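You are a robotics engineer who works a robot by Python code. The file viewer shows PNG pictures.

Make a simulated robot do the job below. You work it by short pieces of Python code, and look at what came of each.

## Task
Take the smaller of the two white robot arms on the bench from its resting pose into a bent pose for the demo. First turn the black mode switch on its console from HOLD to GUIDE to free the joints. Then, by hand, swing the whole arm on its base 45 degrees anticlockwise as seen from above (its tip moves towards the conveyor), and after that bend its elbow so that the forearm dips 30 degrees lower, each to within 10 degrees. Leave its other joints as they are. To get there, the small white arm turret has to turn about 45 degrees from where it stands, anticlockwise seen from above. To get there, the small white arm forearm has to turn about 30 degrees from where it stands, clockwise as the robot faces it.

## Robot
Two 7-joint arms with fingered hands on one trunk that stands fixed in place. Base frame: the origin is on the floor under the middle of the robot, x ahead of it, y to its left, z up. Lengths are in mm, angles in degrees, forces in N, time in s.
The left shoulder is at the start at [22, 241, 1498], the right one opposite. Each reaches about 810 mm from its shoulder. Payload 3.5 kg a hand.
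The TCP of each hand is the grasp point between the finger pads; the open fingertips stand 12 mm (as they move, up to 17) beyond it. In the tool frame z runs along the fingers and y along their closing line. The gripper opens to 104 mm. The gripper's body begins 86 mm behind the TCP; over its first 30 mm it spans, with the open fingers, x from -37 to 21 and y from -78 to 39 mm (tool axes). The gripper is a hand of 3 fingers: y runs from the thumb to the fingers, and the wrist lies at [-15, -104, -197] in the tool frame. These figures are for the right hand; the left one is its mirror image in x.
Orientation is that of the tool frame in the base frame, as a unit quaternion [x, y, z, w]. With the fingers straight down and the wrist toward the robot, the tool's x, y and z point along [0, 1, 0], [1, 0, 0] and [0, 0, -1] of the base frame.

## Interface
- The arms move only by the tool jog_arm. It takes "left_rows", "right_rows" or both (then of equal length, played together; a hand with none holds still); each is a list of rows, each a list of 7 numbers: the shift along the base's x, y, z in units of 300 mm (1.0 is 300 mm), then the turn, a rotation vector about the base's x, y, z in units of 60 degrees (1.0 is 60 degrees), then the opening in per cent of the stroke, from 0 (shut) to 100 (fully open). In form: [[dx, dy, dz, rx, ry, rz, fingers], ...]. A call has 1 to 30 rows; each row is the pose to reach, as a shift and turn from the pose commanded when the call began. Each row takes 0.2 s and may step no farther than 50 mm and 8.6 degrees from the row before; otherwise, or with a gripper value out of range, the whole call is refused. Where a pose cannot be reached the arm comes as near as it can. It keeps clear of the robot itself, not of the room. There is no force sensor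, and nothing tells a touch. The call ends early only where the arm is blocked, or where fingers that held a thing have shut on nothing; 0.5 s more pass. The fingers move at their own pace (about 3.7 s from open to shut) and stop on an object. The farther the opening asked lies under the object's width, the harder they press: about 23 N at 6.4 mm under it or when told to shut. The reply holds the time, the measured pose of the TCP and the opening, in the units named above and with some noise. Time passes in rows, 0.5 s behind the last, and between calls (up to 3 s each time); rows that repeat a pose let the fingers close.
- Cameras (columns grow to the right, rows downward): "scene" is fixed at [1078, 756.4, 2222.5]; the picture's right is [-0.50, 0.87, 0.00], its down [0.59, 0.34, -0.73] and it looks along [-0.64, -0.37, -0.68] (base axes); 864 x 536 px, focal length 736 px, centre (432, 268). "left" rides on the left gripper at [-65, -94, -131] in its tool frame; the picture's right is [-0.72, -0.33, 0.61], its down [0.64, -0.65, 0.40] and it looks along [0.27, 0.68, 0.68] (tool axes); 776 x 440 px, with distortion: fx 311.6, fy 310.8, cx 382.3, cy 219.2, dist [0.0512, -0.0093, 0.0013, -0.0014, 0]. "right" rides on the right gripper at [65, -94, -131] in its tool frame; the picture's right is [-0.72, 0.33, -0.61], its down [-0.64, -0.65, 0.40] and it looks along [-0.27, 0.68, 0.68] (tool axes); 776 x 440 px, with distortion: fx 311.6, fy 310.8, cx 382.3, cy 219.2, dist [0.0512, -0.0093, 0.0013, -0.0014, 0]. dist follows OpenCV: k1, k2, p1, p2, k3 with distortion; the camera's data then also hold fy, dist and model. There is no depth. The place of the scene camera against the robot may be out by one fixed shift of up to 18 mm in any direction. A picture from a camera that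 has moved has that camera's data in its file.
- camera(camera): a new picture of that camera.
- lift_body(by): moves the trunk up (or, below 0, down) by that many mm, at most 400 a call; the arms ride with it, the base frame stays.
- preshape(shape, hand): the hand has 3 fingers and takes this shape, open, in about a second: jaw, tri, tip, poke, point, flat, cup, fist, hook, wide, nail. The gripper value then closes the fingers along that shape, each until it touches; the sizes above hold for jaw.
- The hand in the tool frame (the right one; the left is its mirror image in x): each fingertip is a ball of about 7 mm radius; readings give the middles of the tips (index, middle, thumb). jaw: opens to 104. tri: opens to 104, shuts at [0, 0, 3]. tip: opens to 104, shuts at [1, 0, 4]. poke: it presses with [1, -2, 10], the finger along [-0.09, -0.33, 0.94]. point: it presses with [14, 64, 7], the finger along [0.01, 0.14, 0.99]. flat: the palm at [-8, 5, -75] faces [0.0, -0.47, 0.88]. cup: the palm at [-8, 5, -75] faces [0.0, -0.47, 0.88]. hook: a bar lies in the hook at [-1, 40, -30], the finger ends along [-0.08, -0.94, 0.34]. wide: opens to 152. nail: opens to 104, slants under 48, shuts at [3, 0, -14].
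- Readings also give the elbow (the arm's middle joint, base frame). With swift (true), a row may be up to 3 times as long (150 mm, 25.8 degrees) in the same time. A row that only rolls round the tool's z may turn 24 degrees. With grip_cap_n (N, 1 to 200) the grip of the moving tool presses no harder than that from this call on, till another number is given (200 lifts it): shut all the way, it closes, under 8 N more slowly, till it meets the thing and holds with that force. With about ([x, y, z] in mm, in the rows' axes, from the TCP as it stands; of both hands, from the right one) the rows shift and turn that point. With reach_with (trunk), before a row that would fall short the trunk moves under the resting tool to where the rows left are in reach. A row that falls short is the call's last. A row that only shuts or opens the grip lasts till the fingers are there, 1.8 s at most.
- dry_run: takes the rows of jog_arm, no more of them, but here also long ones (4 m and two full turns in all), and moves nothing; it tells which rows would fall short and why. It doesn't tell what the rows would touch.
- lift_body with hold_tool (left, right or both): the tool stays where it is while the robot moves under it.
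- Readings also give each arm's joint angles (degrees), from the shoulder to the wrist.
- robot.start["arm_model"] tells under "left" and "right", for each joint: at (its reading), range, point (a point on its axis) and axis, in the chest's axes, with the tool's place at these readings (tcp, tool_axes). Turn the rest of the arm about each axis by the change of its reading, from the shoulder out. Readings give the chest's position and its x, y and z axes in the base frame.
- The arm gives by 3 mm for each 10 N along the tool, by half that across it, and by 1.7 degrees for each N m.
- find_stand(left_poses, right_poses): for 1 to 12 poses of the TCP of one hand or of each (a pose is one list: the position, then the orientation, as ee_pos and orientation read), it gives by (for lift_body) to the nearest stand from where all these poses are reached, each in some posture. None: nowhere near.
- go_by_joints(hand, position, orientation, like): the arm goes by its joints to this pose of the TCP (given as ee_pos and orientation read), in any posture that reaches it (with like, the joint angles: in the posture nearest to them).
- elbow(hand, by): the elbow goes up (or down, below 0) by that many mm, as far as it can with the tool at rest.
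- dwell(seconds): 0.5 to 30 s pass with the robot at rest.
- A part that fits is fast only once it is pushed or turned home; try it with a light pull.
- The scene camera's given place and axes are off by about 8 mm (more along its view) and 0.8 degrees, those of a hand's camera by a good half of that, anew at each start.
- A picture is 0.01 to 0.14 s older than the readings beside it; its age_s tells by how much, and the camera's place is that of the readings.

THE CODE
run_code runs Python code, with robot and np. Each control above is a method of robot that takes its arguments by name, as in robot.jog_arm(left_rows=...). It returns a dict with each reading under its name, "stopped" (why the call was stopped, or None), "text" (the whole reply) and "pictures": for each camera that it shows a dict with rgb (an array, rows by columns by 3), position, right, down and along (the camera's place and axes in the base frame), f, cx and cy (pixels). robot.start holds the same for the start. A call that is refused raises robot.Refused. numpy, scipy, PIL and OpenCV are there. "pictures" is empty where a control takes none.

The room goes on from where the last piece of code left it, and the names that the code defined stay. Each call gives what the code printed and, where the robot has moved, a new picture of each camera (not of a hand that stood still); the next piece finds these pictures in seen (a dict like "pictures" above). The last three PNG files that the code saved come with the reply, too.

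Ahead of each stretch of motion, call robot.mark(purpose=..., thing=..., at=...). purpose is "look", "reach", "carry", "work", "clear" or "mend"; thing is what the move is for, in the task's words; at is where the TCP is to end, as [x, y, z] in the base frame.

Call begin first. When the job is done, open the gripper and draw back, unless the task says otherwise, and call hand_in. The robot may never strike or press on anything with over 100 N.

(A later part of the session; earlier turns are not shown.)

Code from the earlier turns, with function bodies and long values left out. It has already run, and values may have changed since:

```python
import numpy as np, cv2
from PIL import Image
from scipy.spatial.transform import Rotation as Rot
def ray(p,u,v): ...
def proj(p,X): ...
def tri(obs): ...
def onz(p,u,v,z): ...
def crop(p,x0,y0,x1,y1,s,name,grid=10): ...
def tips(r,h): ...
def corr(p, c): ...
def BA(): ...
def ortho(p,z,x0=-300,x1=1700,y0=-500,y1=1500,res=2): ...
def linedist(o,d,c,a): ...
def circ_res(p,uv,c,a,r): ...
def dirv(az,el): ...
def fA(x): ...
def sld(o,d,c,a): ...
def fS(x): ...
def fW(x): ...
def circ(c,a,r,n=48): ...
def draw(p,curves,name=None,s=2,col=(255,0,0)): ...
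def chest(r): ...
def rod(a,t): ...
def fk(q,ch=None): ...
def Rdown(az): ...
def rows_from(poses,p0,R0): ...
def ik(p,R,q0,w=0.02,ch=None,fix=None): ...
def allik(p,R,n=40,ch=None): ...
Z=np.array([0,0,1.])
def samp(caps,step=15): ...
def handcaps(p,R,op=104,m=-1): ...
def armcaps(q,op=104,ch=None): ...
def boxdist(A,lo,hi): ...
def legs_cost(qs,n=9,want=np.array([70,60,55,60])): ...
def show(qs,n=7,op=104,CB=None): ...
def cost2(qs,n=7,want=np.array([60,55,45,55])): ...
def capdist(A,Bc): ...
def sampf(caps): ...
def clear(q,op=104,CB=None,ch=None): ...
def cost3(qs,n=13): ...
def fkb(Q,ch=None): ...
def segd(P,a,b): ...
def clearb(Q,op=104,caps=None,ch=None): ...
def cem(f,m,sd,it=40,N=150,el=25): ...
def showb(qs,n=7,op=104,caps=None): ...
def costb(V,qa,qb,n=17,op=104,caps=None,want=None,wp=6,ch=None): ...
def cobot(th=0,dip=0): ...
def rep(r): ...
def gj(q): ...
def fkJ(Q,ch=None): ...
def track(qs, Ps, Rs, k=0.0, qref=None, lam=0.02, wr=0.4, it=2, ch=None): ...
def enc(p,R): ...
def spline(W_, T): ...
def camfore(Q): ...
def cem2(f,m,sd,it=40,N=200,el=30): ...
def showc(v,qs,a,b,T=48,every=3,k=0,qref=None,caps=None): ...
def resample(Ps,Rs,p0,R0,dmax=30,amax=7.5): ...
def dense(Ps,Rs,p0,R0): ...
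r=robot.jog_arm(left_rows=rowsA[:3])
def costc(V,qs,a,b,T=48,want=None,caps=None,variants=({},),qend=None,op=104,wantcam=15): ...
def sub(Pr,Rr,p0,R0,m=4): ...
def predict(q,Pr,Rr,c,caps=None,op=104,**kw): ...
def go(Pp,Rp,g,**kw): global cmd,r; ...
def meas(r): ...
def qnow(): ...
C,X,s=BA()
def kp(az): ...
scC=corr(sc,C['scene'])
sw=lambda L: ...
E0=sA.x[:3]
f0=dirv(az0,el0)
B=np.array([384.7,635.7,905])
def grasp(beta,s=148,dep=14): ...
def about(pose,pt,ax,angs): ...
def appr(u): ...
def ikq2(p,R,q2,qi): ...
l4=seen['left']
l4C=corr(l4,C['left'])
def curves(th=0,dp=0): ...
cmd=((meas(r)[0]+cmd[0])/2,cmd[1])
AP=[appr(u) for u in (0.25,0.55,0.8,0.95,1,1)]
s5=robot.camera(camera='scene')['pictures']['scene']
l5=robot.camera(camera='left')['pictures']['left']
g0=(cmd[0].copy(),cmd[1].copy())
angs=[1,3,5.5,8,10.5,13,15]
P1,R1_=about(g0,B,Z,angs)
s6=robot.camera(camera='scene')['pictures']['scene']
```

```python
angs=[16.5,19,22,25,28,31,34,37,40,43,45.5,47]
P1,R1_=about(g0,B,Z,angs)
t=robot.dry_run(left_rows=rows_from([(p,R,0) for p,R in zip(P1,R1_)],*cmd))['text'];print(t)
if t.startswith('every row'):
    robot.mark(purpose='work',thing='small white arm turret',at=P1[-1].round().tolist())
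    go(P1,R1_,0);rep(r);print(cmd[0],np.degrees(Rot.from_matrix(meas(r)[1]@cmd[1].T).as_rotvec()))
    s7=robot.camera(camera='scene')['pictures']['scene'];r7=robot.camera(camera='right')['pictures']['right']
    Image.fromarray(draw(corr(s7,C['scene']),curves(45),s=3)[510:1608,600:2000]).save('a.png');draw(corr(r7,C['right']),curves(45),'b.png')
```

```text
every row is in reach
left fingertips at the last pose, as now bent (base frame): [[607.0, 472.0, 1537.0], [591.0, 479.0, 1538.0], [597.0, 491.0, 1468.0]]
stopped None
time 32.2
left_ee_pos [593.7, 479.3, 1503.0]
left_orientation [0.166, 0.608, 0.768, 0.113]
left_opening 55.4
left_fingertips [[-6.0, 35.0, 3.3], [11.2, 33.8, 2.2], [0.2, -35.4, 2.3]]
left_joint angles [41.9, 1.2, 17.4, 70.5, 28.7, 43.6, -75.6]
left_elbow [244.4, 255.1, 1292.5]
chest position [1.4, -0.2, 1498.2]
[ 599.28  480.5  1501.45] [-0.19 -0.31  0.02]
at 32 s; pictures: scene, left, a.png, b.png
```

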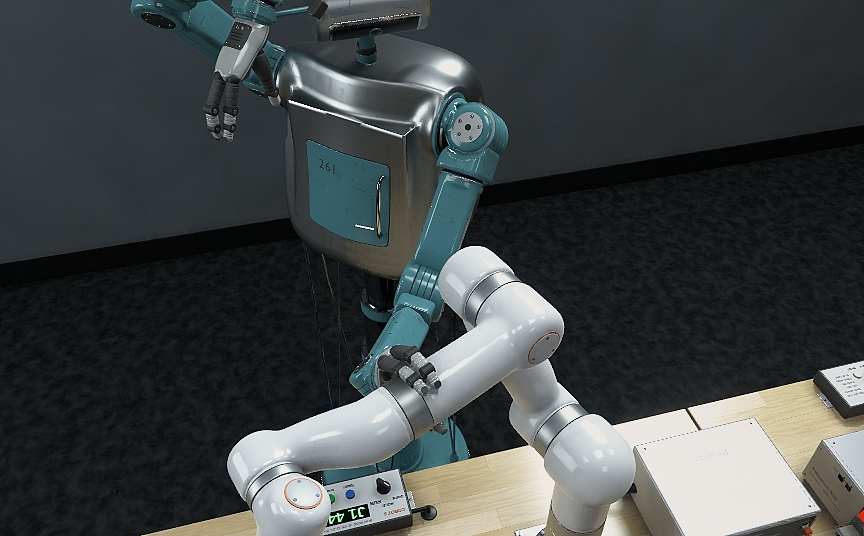

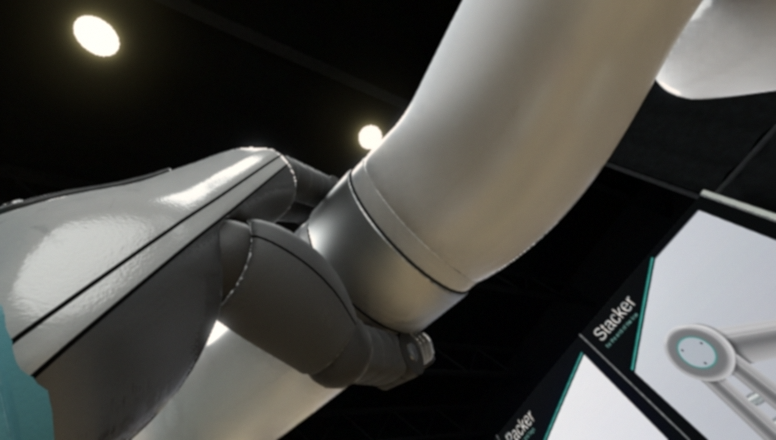

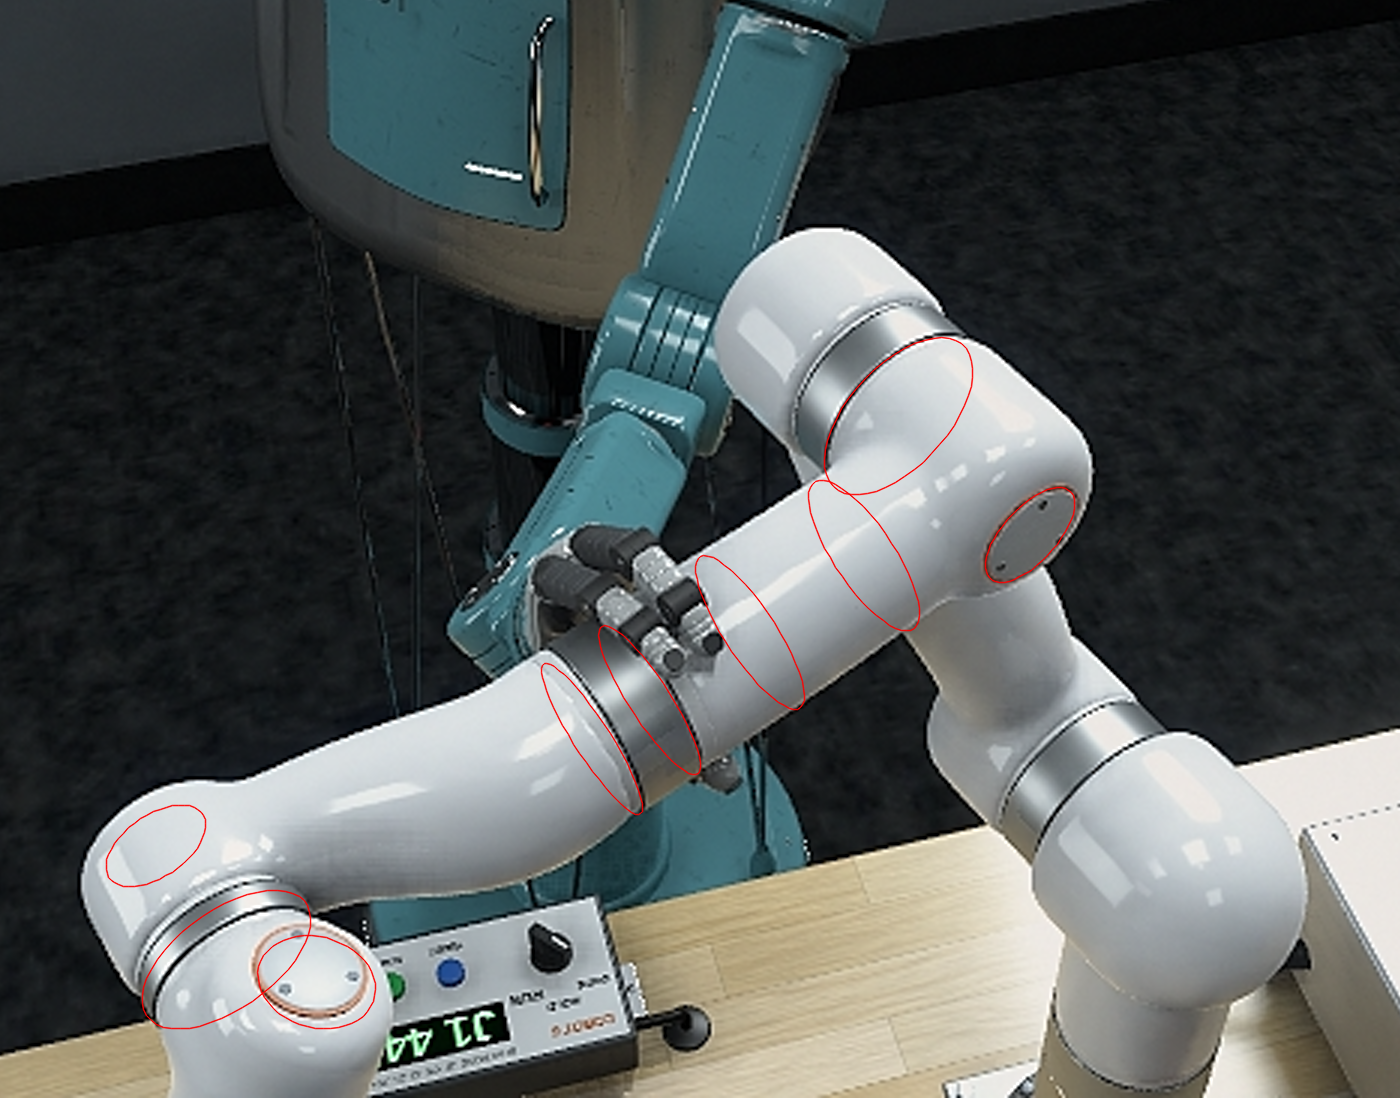

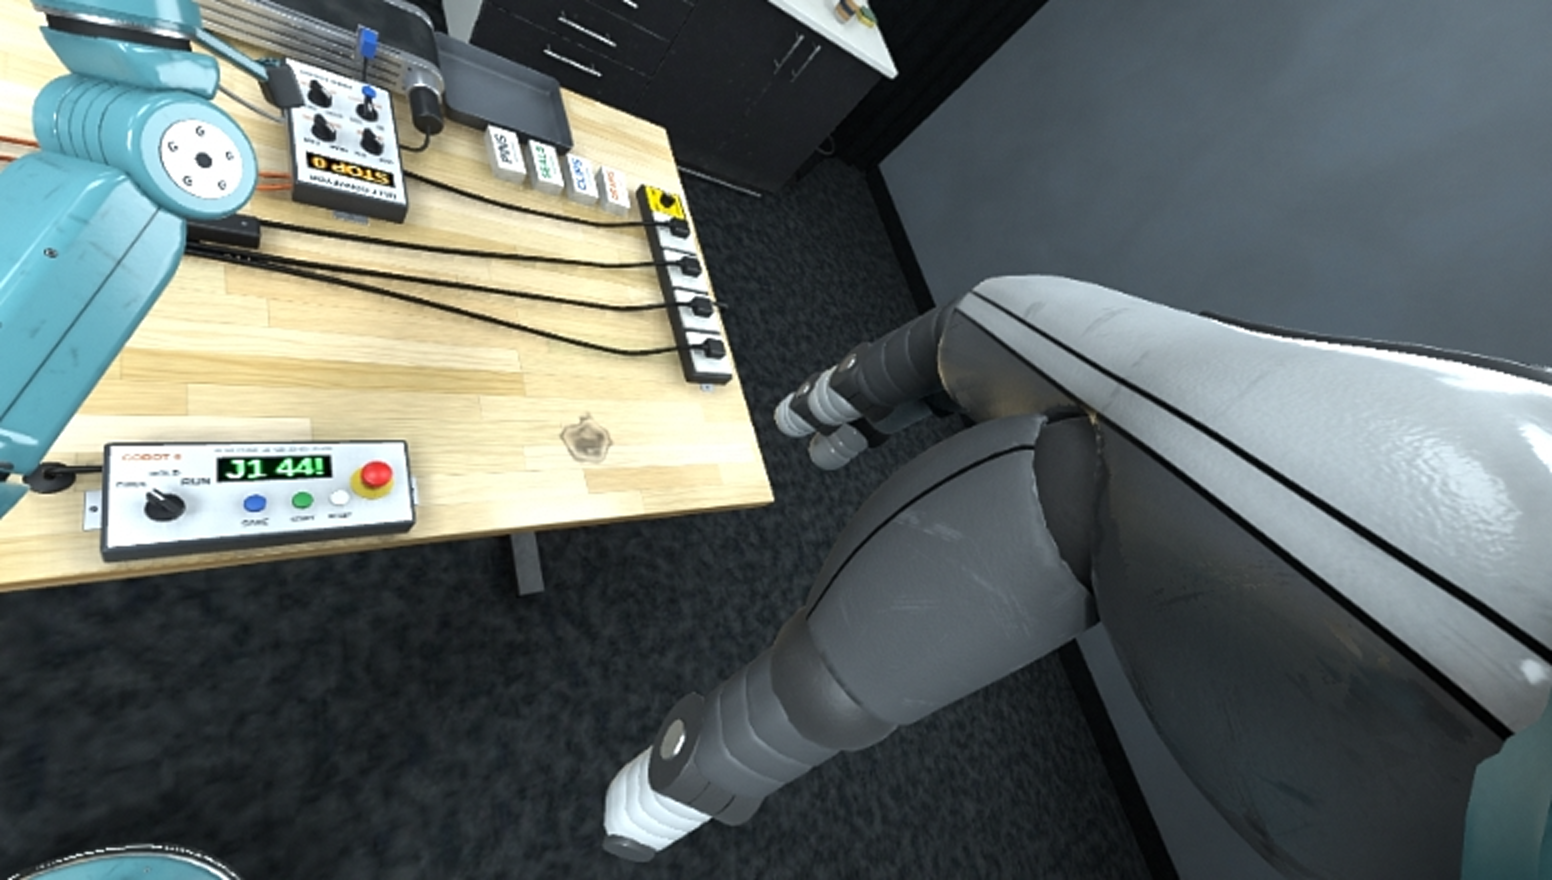

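```python
for th,L in ((0,[(549,330),(600,330),(557,358),(609,358),(564,378),(610,375)]),(44.3,[(502,383),(513,399),(549,361),(557,380)])):
    a,b,_=cobot(th)['caps'][2];u=(b-a)/np.linalg.norm(b-a);print(th,[round(sld(*ray(scC,*uv),a,u)) for uv in L])
TH=44.3;c=cobot(TH);pm=meas(r)[0];dlt=cmd[0]-pm;print('preload f,n,up',dlt@c['f'],dlt@c['n'],dlt@c['up'])
g1=(cmd[0]-0.85*(dlt@c['f'])*c['f'],cmd[1].copy())
angs=[1.5,4,7,10,13,16,19,22,25,28,30.5,32.5]
P2,R2_=about(g1,c['E'],c['n'],angs)
Q,_,e=predict(qnow(),P2,R2_,cmd)
for a,q in zip(angs,Q):print(a,q.round(0),clearb(q[None],70,cobot(TH,a-2)['caps'])[0].round(0))
print(robot.dry_run(left_rows=rows_from([(p,R,0) for p,R in zip(P2,R2_)],*cmd))['text'])
```

```text
0 [-36, 42, -35, 46, -32, 41]
44.3 [-28, -24, 53, 53]
preload f,n,up 4.713686155789341 3.4420117090460063 -0.9711279021991371
1.5 [ 41.   2.  18.  72.  29.  42. -76.] [[ 71. -16.  82. 348. 183.]]
4 [ 39.   2.  18.  73.  28.  40. -77.] [[ 71. -16.  79. 355. 183.]]
7 [ 37.   2.  18.  75.  28.  38. -78.] [[ 71. -16.  74. 362. 183.]]
10 [ 36.   3.  18.  77.  28.  35. -79.] [[ 68. -16.  70. 368. 183.]]
13 [ 34.   3.  18.  79.  27.  32. -80.] [[ 62. -16.  66. 374. 183.]]
16 [ 32.   3.  18.  81.  27.  30. -80.] [[ 56. -16.  63. 378. 183.]]
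19 [ 30.   4.  19.  83.  27.  27. -81.] [[ 49. -16.  60. 382. 183.]]
22 [ 28.   4.  19.  84.  26.  25. -82.] [[ 42. -16.  57. 386. 183.]]
25 [ 26.   5.  19.  86.  26.  22. -83.] [[ 35. -16.  55. 389. 183.]]
28 [ 25.   5.  20.  88.  26.  19. -83.] [[ 28. -16.  54. 393. 183.]]
30.5 [ 23.   6.  20.  90.  25.  17. -84.] [[ 22. -16.  54. 395. 183.]]
32.5 [ 22.   6.  20.  91.  25.  15. -84.] [[ 17. -16.  54. 398. 183.]]
every row is in reach
left fingertips at the last pose, as now bent (base frame): [[588.0, 481.0, 1444.0], [575.0, 487.0, 1454.0], [548.0, 514.0, 1394.0]]
at 32 s; pictures: scene
```

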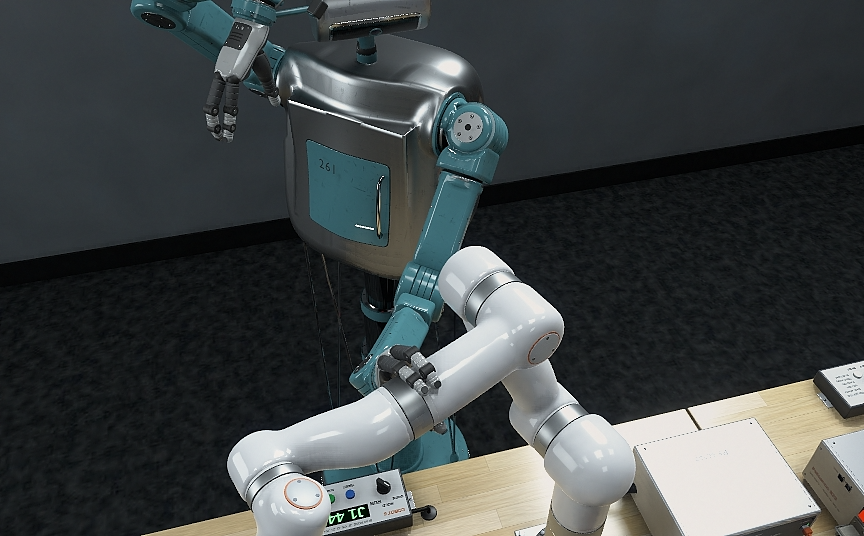

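```python
robot.mark(purpose='work',thing='small white arm forearm',at=P2[-1].round().tolist())
go(P2[:7],R2_[:7],0);rep(r);print(cmd[0],np.degrees(Rot.from_matrix(meas(r)[1]@cmd[1].T).as_rotvec()))
s8=robot.camera(camera='scene')['pictures']['scene'];r8=robot.camera(camera='right')['pictures']['right']
Image.fromarray(draw(corr(s8,C['scene']),curves(TH,17),s=3)[510:1608,600:2000]).save('a.png');crop(r8,0,200,220,295,4,'b.png')
```

```text
stopped None
time 34.0
left_ee_pos [582.8, 486.6, 1453.6]
left_orientation [0.288, 0.564, 0.774, 0.013]
left_opening 53.7
left_fingertips [[-6.9, 36.4, 3.1], [10.6, 36.0, 3.6], [-0.1, -33.8, 2.2]]
left_joint angles [30.0, 3.3, 18.8, 83.1, 26.3, 26.9, -80.7]
left_elbow [197.9, 266.3, 1250.5]
chest position [2.7, 0.3, 1498.8]
[ 583.03  488.05 1451.47] [-0.45 -0.41 -0.39]
at 34 s; pictures: scene, left, a.png, b.png
```

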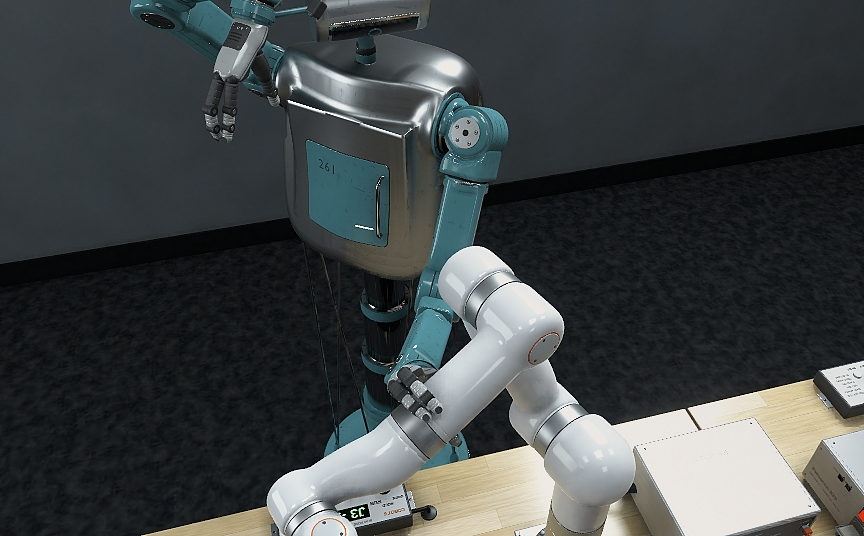

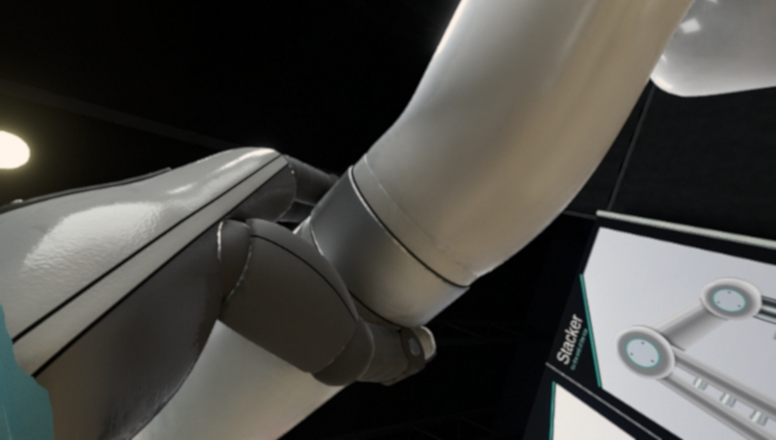

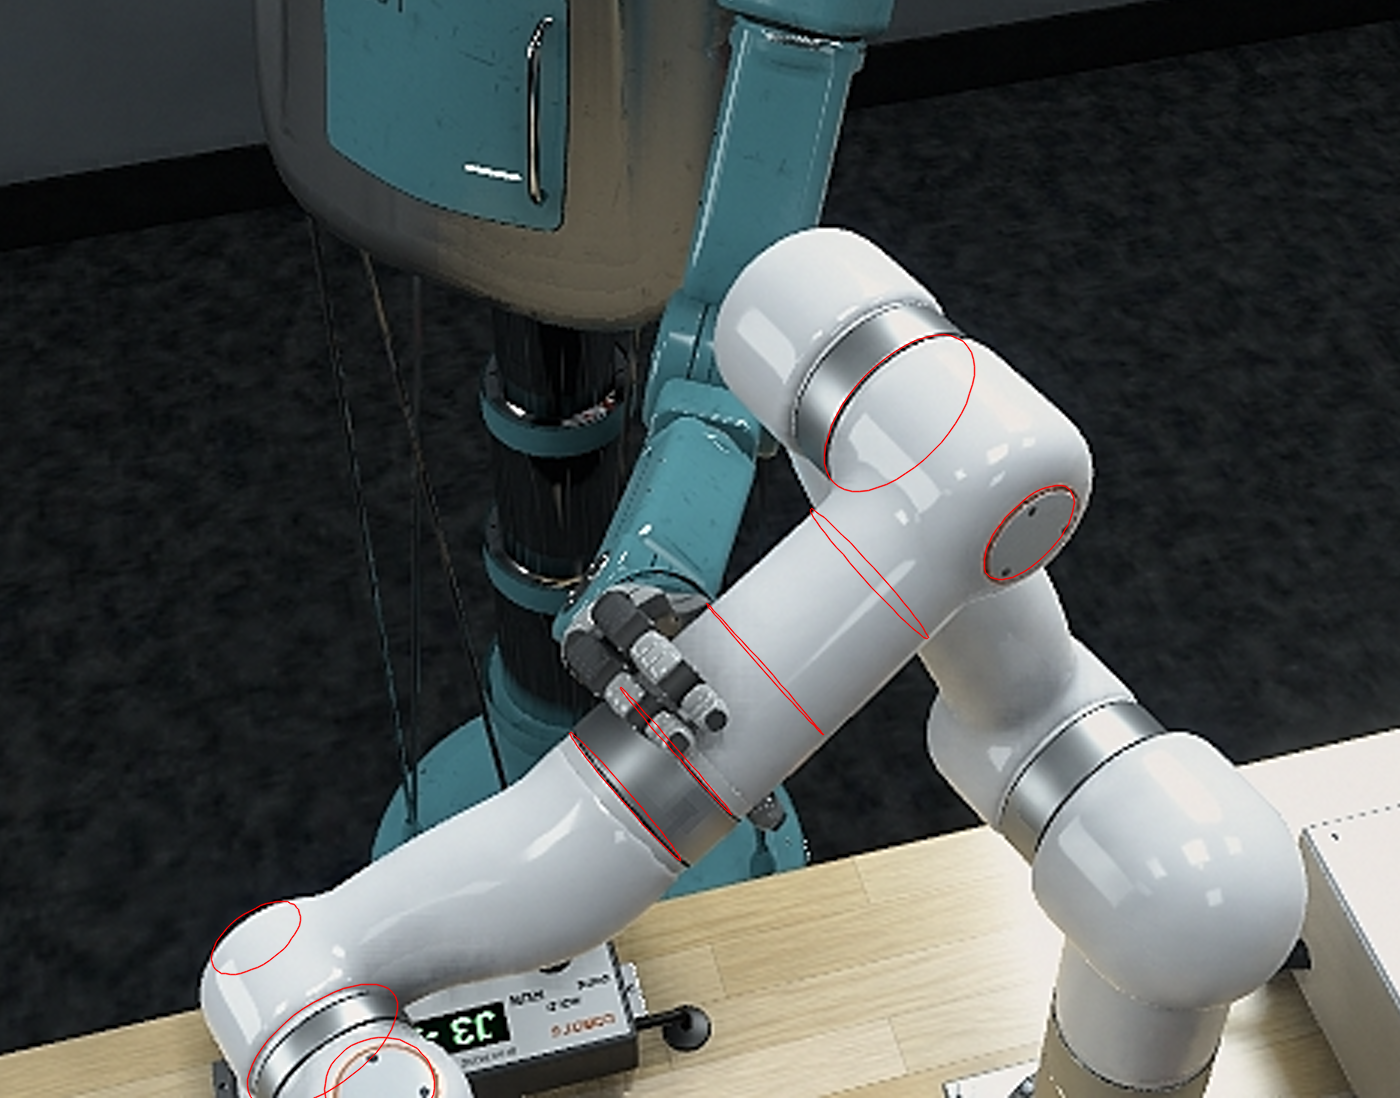

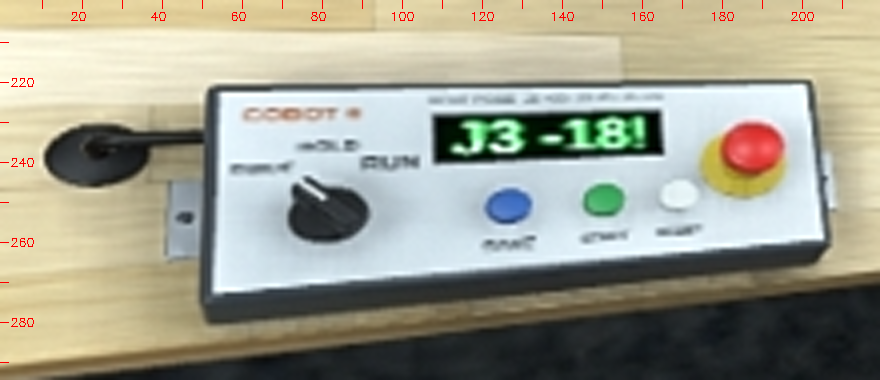

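```python
P3,R3=about(g1,c['E'],c['n'],[21,24,27,29.5,31])
robot.mark(purpose='work',thing='small white arm forearm',at=P3[-1].round().tolist())
go(P3,R3,0);rep(r);print(cmd[0])
s9=robot.camera(camera='scene')['pictures']['scene'];r9=robot.camera(camera='right')['pictures']['right']
Image.fromarray(draw(corr(s9,C['scene']),curves(TH,30),s=3)[510:1608,600:2000]).save('a.png');crop(r9,0,200,220,295,4,'b.png')
# plan the retreat
c3=cobot(TH,30);pc,Rc=cmd
def ret(d):
    u=d/140;return pc-d*Rc[:,2]+c3['h']*25*u*u,rod(Z,np.radians(-28*u*u))@Rc
RT=[ret(d) for d in (12,35,62,90,118,140)]
Pt,Rt=np.array([a[0] for a in RT]),np.array([a[1] for a in RT])
Q,cl,e=predict(qnow(),Pt,Rt,cmd,caps=c3['caps']);print(np.c_[Pt,Q,cl[3::4]].round(0))
```

```text
stopped None
time 35.5
left_ee_pos [568.4, 492.6, 1425.8]
left_orientation [0.363, 0.528, 0.766, -0.052]
left_opening 54.0
left_fingertips [[-5.2, 36.7, 2.8], [11.2, 34.4, 3.0], [-0.1, -33.8, 2.2]]
left_joint angles [23.2, 5.2, 20.3, 90.6, 24.6, 15.9, -83.2]
left_elbow [164.5, 277.8, 1231.1]
chest position [2.8, 0.1, 1498.8]
[ 567.57  495.24 1423.02]
[[ 562.  485. 1421.   22.    4.   20.   93.   24.   16.  -84.   28.   -4.   43.  390.  183.]
 [ 552.  465. 1416.   19.    2.   19.   97.   24.   15.  -84.   36.    9.   30.  381.  183.]
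 [ 541.  440. 1411.   14.    2.   17.  101.   25.   14.  -82.   45.   21.   26.  374.  183.]
 [ 533.  414. 1406.   10.    5.   13.  105.   27.   14.  -79.   53.   32.   38.  356.  183.]
 [ 526.  387. 1401.    5.   10.    9.  108.   29.   14.  -73.   58.   45.   66.  340.  181.]
 [ 521.  366. 1397.    2.   17.    5.  110.   32.   16.  -67.   59.   57.  100.  329.  180.]]
at 35 s; pictures: scene, left, a.png, b.png
```

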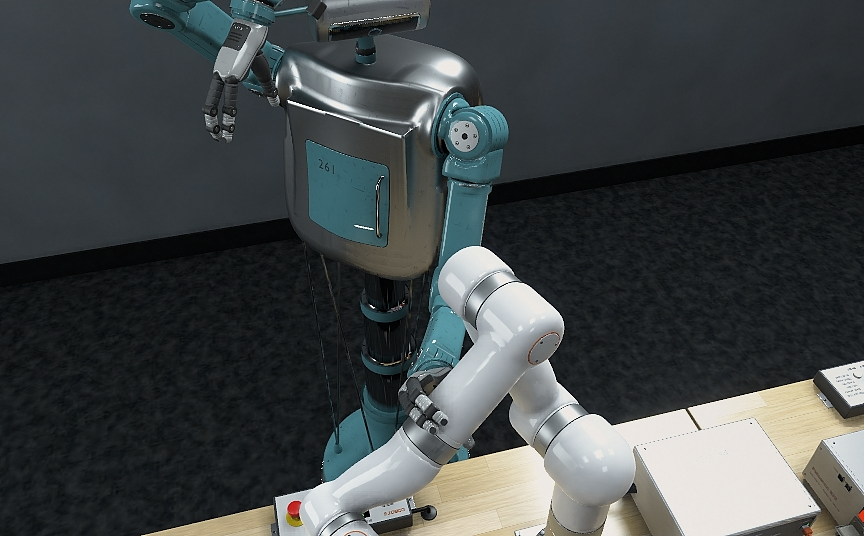

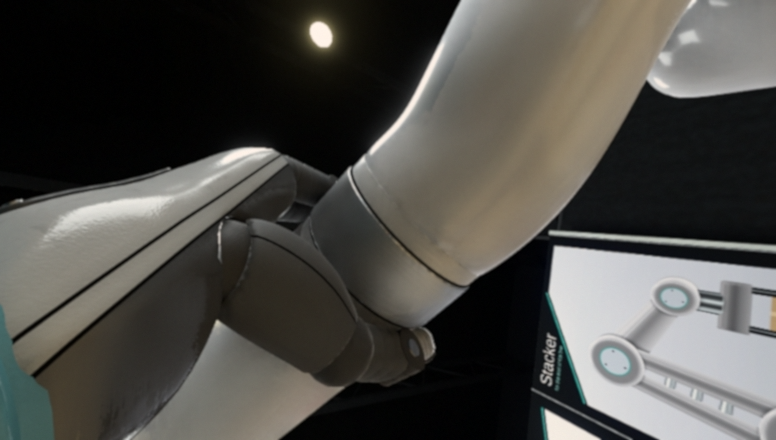

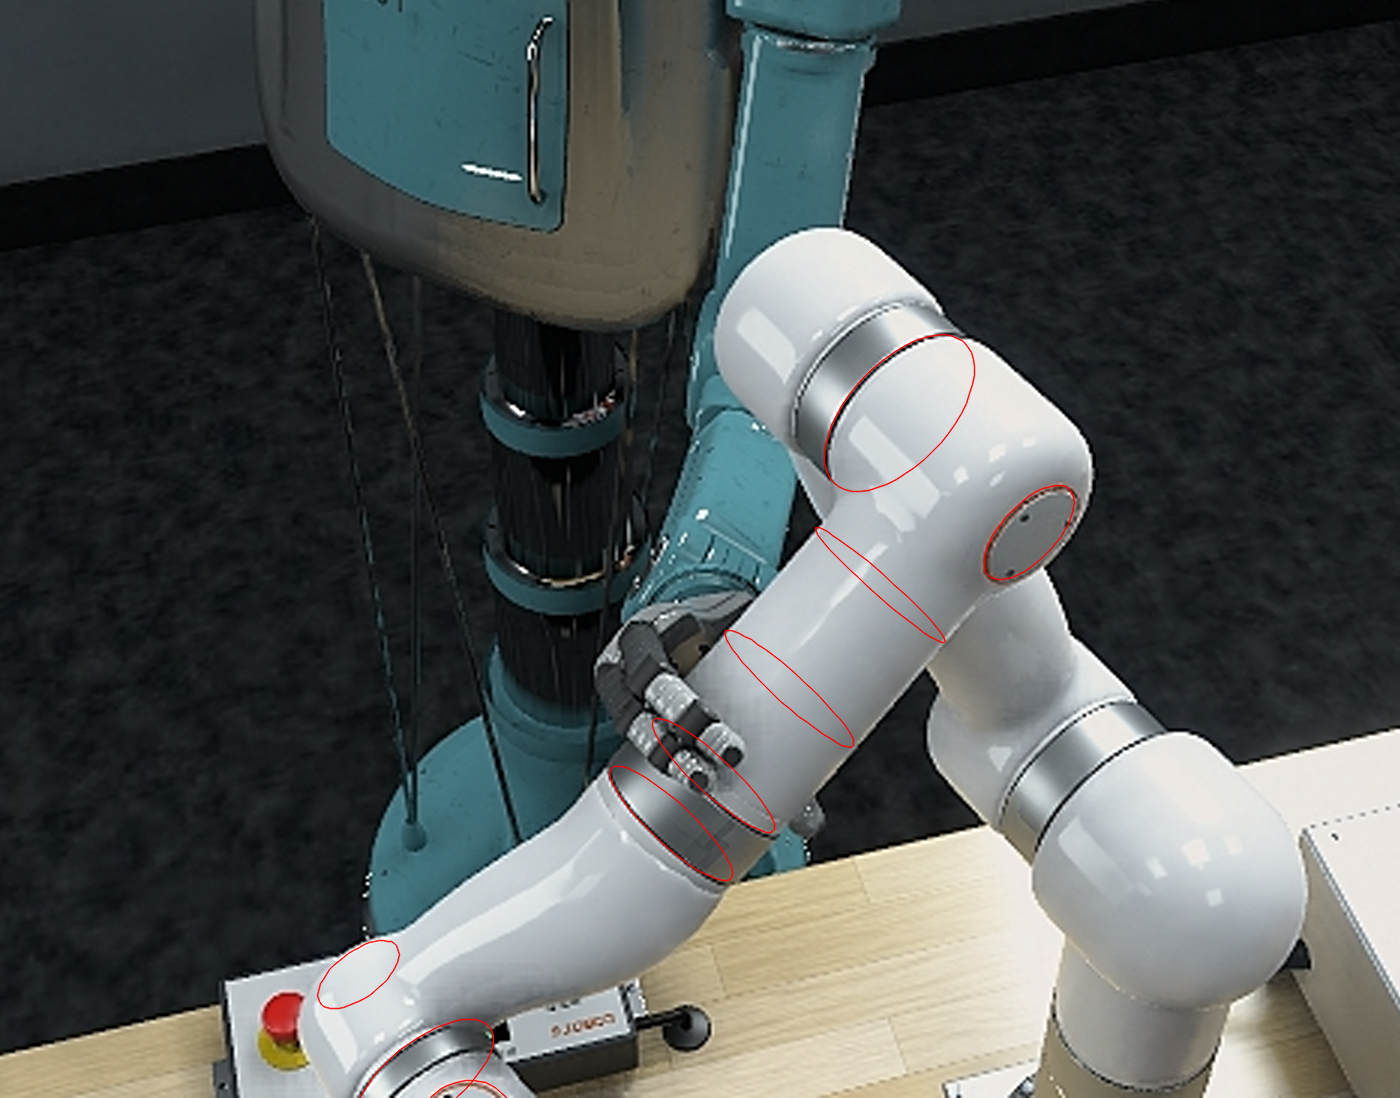

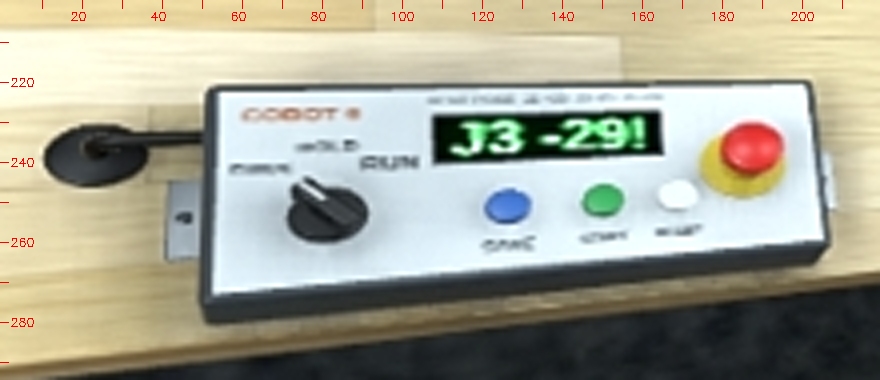

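```python
def ret(d):
    u=d/140;w=min(u*u,2*u-1) if u>1 else u*u
    return pc-d*Rc[:,2]+c3['h']*10*w,rod(Z,np.radians(-26*w))@Rc
RT=[ret(d) for d in (0,12,36,64,94,122,148,172,190)]
Pt,Rt=np.array([a[0] for a in RT]),np.array([a[1] for a in RT])
Q,cl,e=predict(qnow(),Pt,Rt,cmd,caps=c3['caps']);print(np.c_[Pt,Q,cl[3::4]].round(0))
t=robot.dry_run(left_rows=rows_from([(p,R,100) for p,R in zip(Pt,Rt)],*cmd))['text'];print(t)
if t.startswith('every row') and cl[8:,0].min()>25:
    robot.mark(purpose='clear',thing='small white arm forearm',at=Pt[-1].round().tolist())
    go(Pt,Rt,100);rep(r)
    s10=robot.camera(camera='scene')['pictures']['scene'];r10=robot.camera(camera='right')['pictures']['right'];l10=robot.camera(camera='left')['pictures']['left']
    Image.fromarray(draw(corr(s10,C['scene']),curves(TH,29.4),s=3)[510:1608,600:2000]).save('a.png');crop(r10,0,100,300,320,3,'b.png')
    cc=cobot(TH,29.4);tt=-0.507*cc['f']+0.862*cc['up'];Wt_=cc['E']+338.8*cc['f']+43*cc['n']+38.5*cc['up']
    draw(corr(l10,C['left']),curves(TH,29.4)+[circ(Wt_-132.3*tt,tt,33.3)],'c.png')
```

```text
[[ 568.  495. 1423.   23.    6.   20.   90.   24.   16.  -83.   21.  -16.   53.  396.  183.]
 [ 562.  485. 1421.   22.    4.   20.   93.   24.   16.  -84.   28.   -4.   43.  390.  183.]
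 [ 550.  464. 1416.   18.    2.   19.   97.   24.   15.  -84.   36.    8.   29.  381.  183.]
 [ 538.  440. 1411.   14.    2.   17.  102.   25.   14.  -82.   44.   21.   25.  373.  183.]
 [ 525.  413. 1405.    8.    4.   14.  107.   27.   13.  -79.   52.   37.   38.  354.  182.]
 [ 514.  388. 1400.    3.   10.   10.  111.   29.   14.  -73.   57.   50.   65.  338.  180.]
 [ 505.  365. 1395.   -2.   18.    6.  113.   32.   17.  -66.   58.   54.  105.  326.  178.]
 [ 496.  343. 1391.   -5.   27.    2.  114.   35.   21.  -59.   57.   57.  145.  312.  177.]
 [ 489.  327. 1387.   -6.   33.   -1.  113.   35.   25.  -53.   54.   60.  166.  301.  177.]]
every row is in reach
left fingertips at the last pose, as now bent (base frame): [[494.0, 299.0, 1414.0], [489.0, 313.0, 1422.0], [490.0, 348.0, 1362.0]]
Traceback (most recent call last):
  File "code48", line 11, in <module>
    go(Pt,Rt,100);rep(r)
    ~~^^^^^^^^^^^
  File "code30", line 5, in go
    r=robot.jog_arm(left_rows=rows_from(list(zip(Pp,Rp,g)),*cmd),**kw)
Refused: row 7 steps farther than a row can; nothing moved
at 35 s; pictures: scene
```

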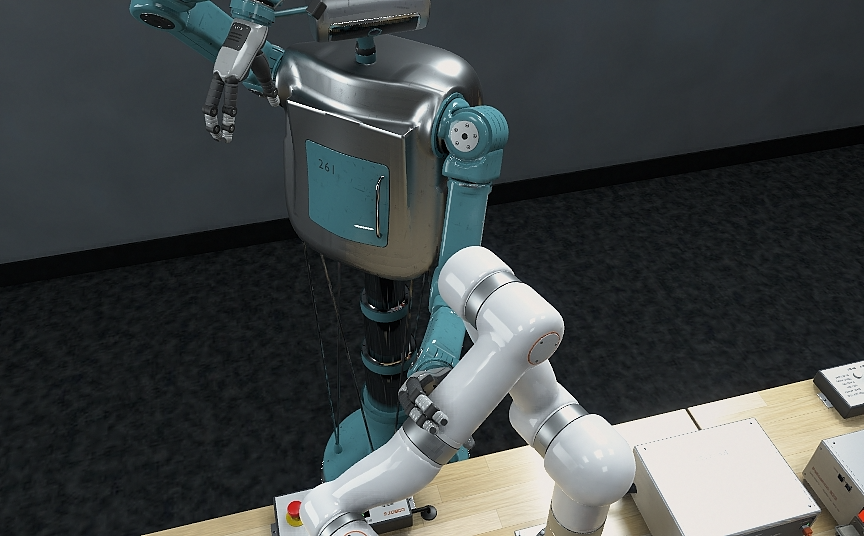

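```python
def ret(d):
    u=d/140;w=2*u-1 if u>1 else u*u
    return pc-d*Rc[:,2]+c3['h']*6*w,rod(Z,np.radians(-21*w))@Rc
RT=[ret(d) for d in (0,12,36,64,94,122,148,174,196,210)]
Pt,Rt=np.array([a[0] for a in RT]),np.array([a[1] for a in RT])
Q,cl,e=predict(qnow(),Pt,Rt,cmd,caps=c3['caps']);print(np.c_[Pt,Q,cl[3::4]].round(0))
t=robot.dry_run(left_rows=rows_from([(p,R,100) for p,R in zip(Pt,Rt)],*cmd))['text'];print(t)
if t.startswith('every row') and cl[8:,0].min()>25:
    robot.mark(purpose='clear',thing='small white arm forearm',at=Pt[-1].round().tolist())
    go(Pt,Rt,100);rep(r)
    s10=robot.camera(camera='scene')['pictures']['scene'];r10=robot.camera(camera='right')['pictures']['right'];l10=robot.camera(camera='left')['pictures']['left']
    Image.fromarray(draw(corr(s10,C['scene']),curves(TH,29.4),s=3)[510:1608,600:2000]).save('a.png');crop(r10,0,100,300,320,3,'b.png')
    cc=cobot(TH,29.4);tt=-0.507*cc['f']+0.862*cc['up'];Wt_=cc['E']+338.8*cc['f']+43*cc['n']+38.5*cc['up']
    draw(corr(l10,C['left']),curves(TH,29.4)+[circ(Wt_-132.3*tt,tt,33.3)],'c.png')
```

```text
[[ 568.  495. 1423.   23.    6.   20.   90.   24.   16.  -83.   21.  -16.   53.  396.  183.]
 [ 562.  485. 1421.   22.    4.   20.   93.   24.   16.  -84.   28.   -4.   43.  390.  183.]
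 [ 550.  464. 1416.   18.    2.   19.   97.   24.   15.  -84.   37.    8.   27.  380.  183.]
 [ 537.  440. 1411.   14.    1.   17.  102.   24.   14.  -83.   46.   20.   20.  372.  183.]
 [ 524.  414. 1405.    9.    2.   14.  107.   26.   13.  -81.   57.   39.   25.  353.  182.]
 [ 512.  390. 1400.    4.    6.   11.  111.   28.   13.  -77.   65.   56.   43.  337.  179.]
 [ 501.  367. 1395.   -1.   11.    8.  114.   30.   15.  -71.   70.   62.   71.  324.  177.]
 [ 490.  344. 1390.   -5.   18.    4.  116.   32.   17.  -66.   75.   70.  103.  311.  174.]
 [ 481.  324. 1386.   -7.   24.    1.  117.   33.   20.  -61.   80.   76.  129.  297.  173.]
 [ 475.  312. 1384.   -9.   28.   -1.  117.   34.   23.  -58.   82.   81.  139.  288.  172.]]
every row is in reach
left fingertips at the last pose, as now bent (base frame): [[481.0, 285.0, 1410.0], [475.0, 298.0, 1418.0], [475.0, 333.0, 1359.0]]
stopped None
time 39.6
left_ee_pos [475.9, 310.4, 1384.6]
left_orientation [0.528, 0.36, 0.737, 0.221]
left_opening 102.7
left_fingertips [[-5.6, 57.2, 3.0], [10.9, 58.9, 3.8], [-1.0, -60.4, 2.0]]
left_joint angles [-8.5, 28.2, -1.0, 117.5, 35.2, 22.6, -59.0]
left_elbow [11.2, 383.4, 1229.2]
chest position [2.2, 0.0, 1497.6]
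at 40 s; pictures: scene, left, a.png, b.png, c.png
```

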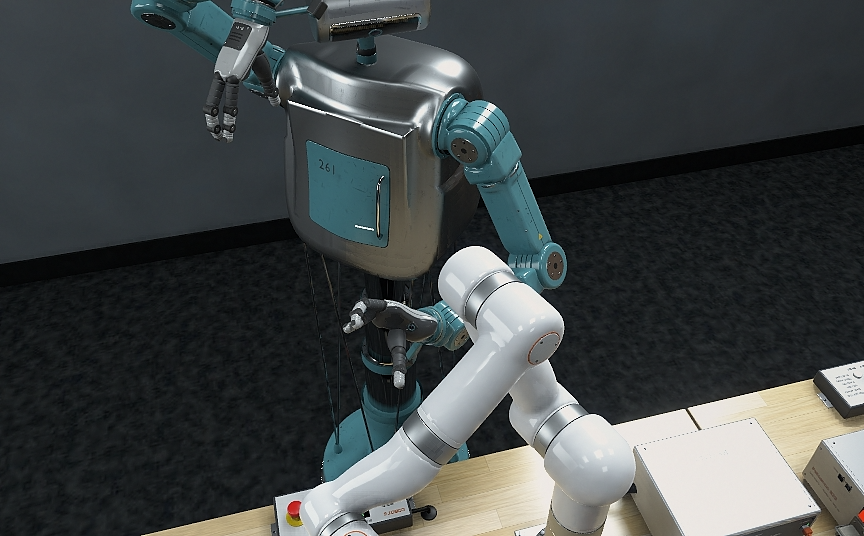

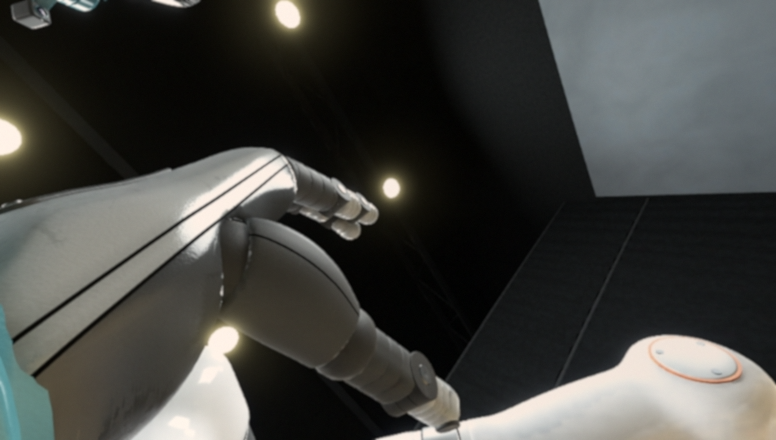

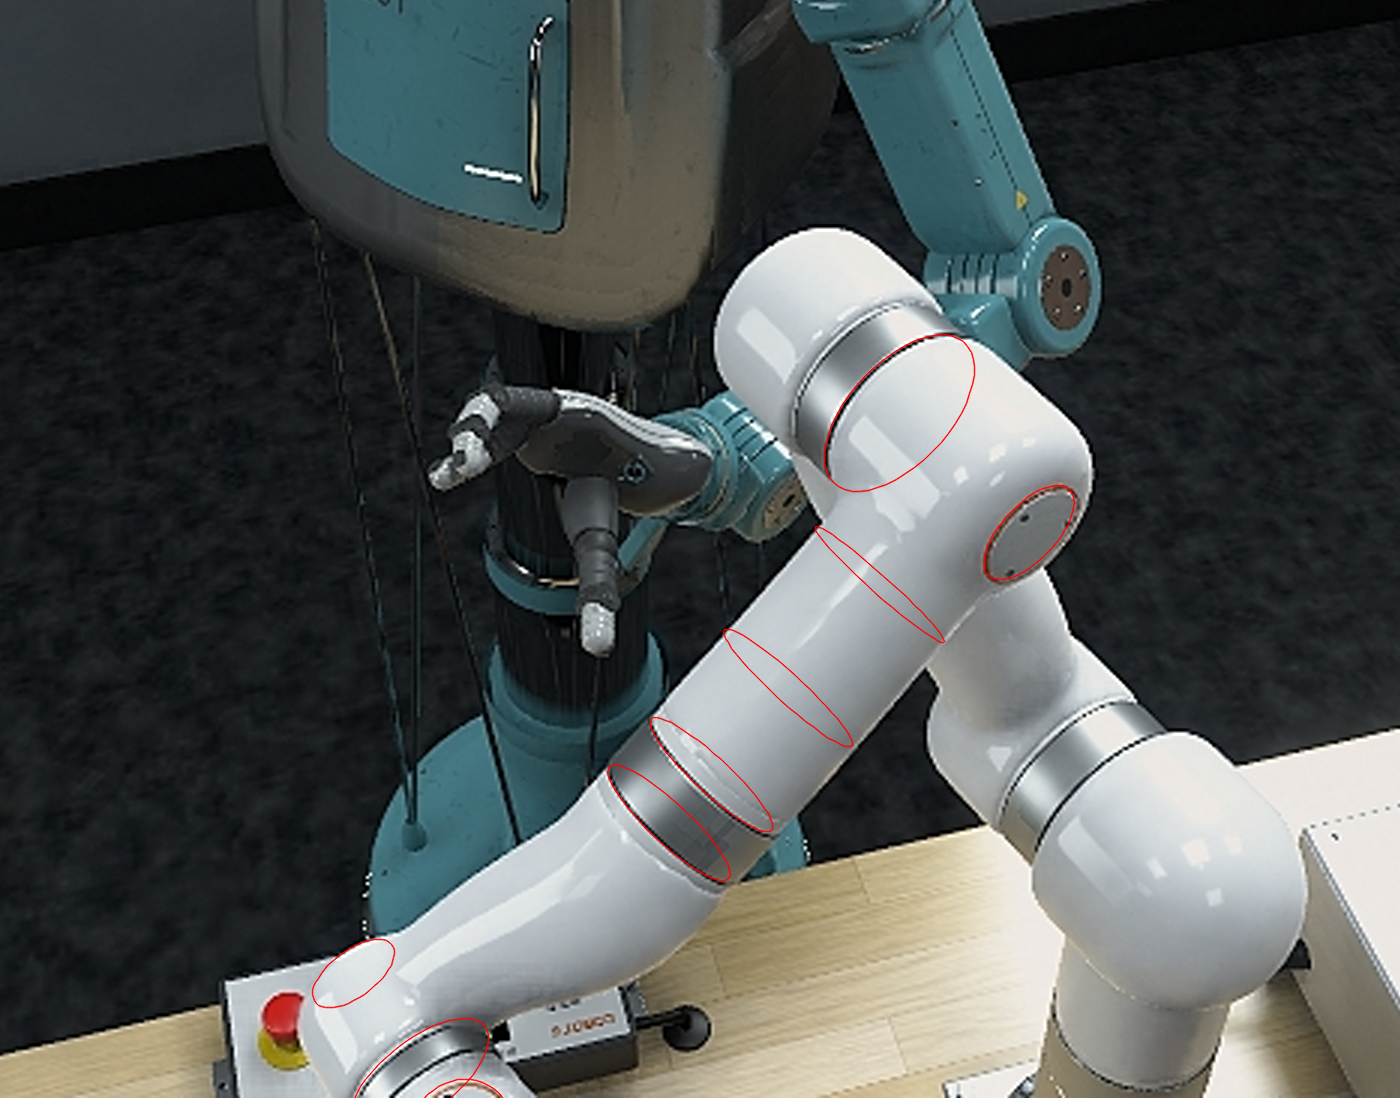

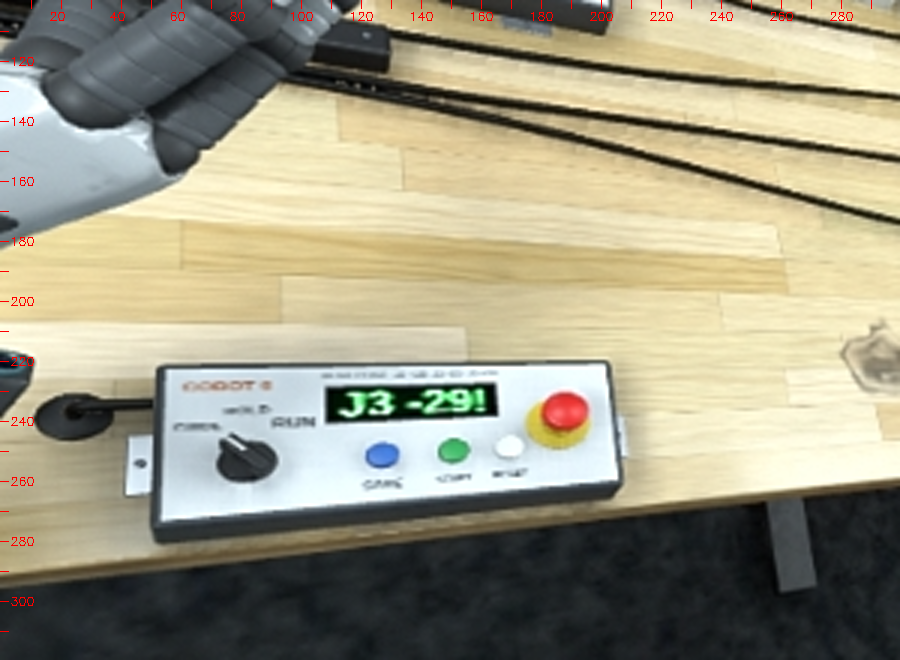

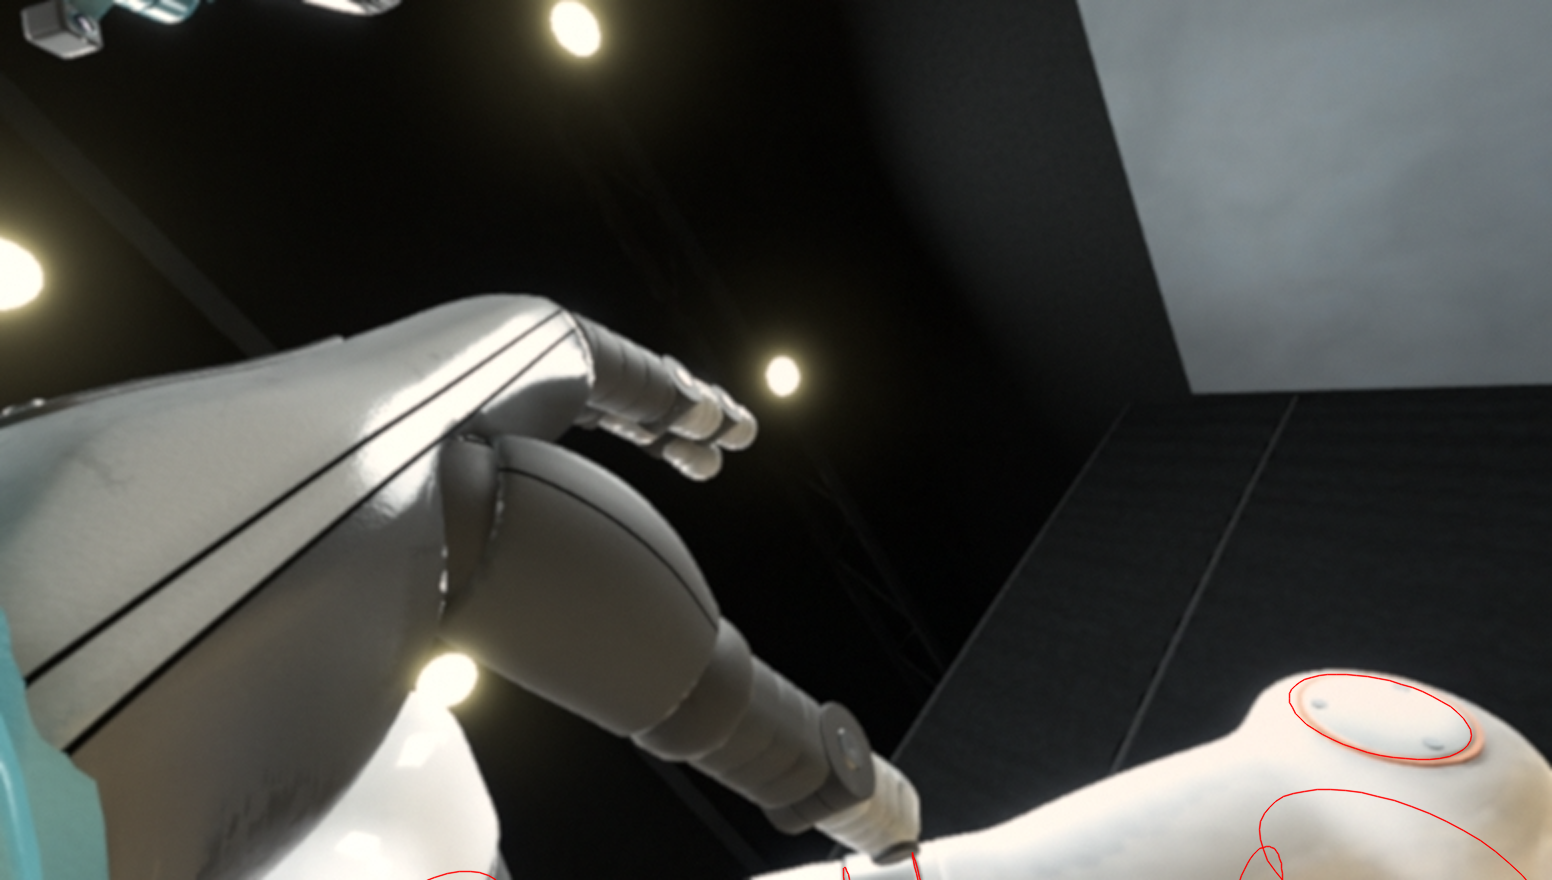

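Request:
hand_in()

```text
Handed in.
```

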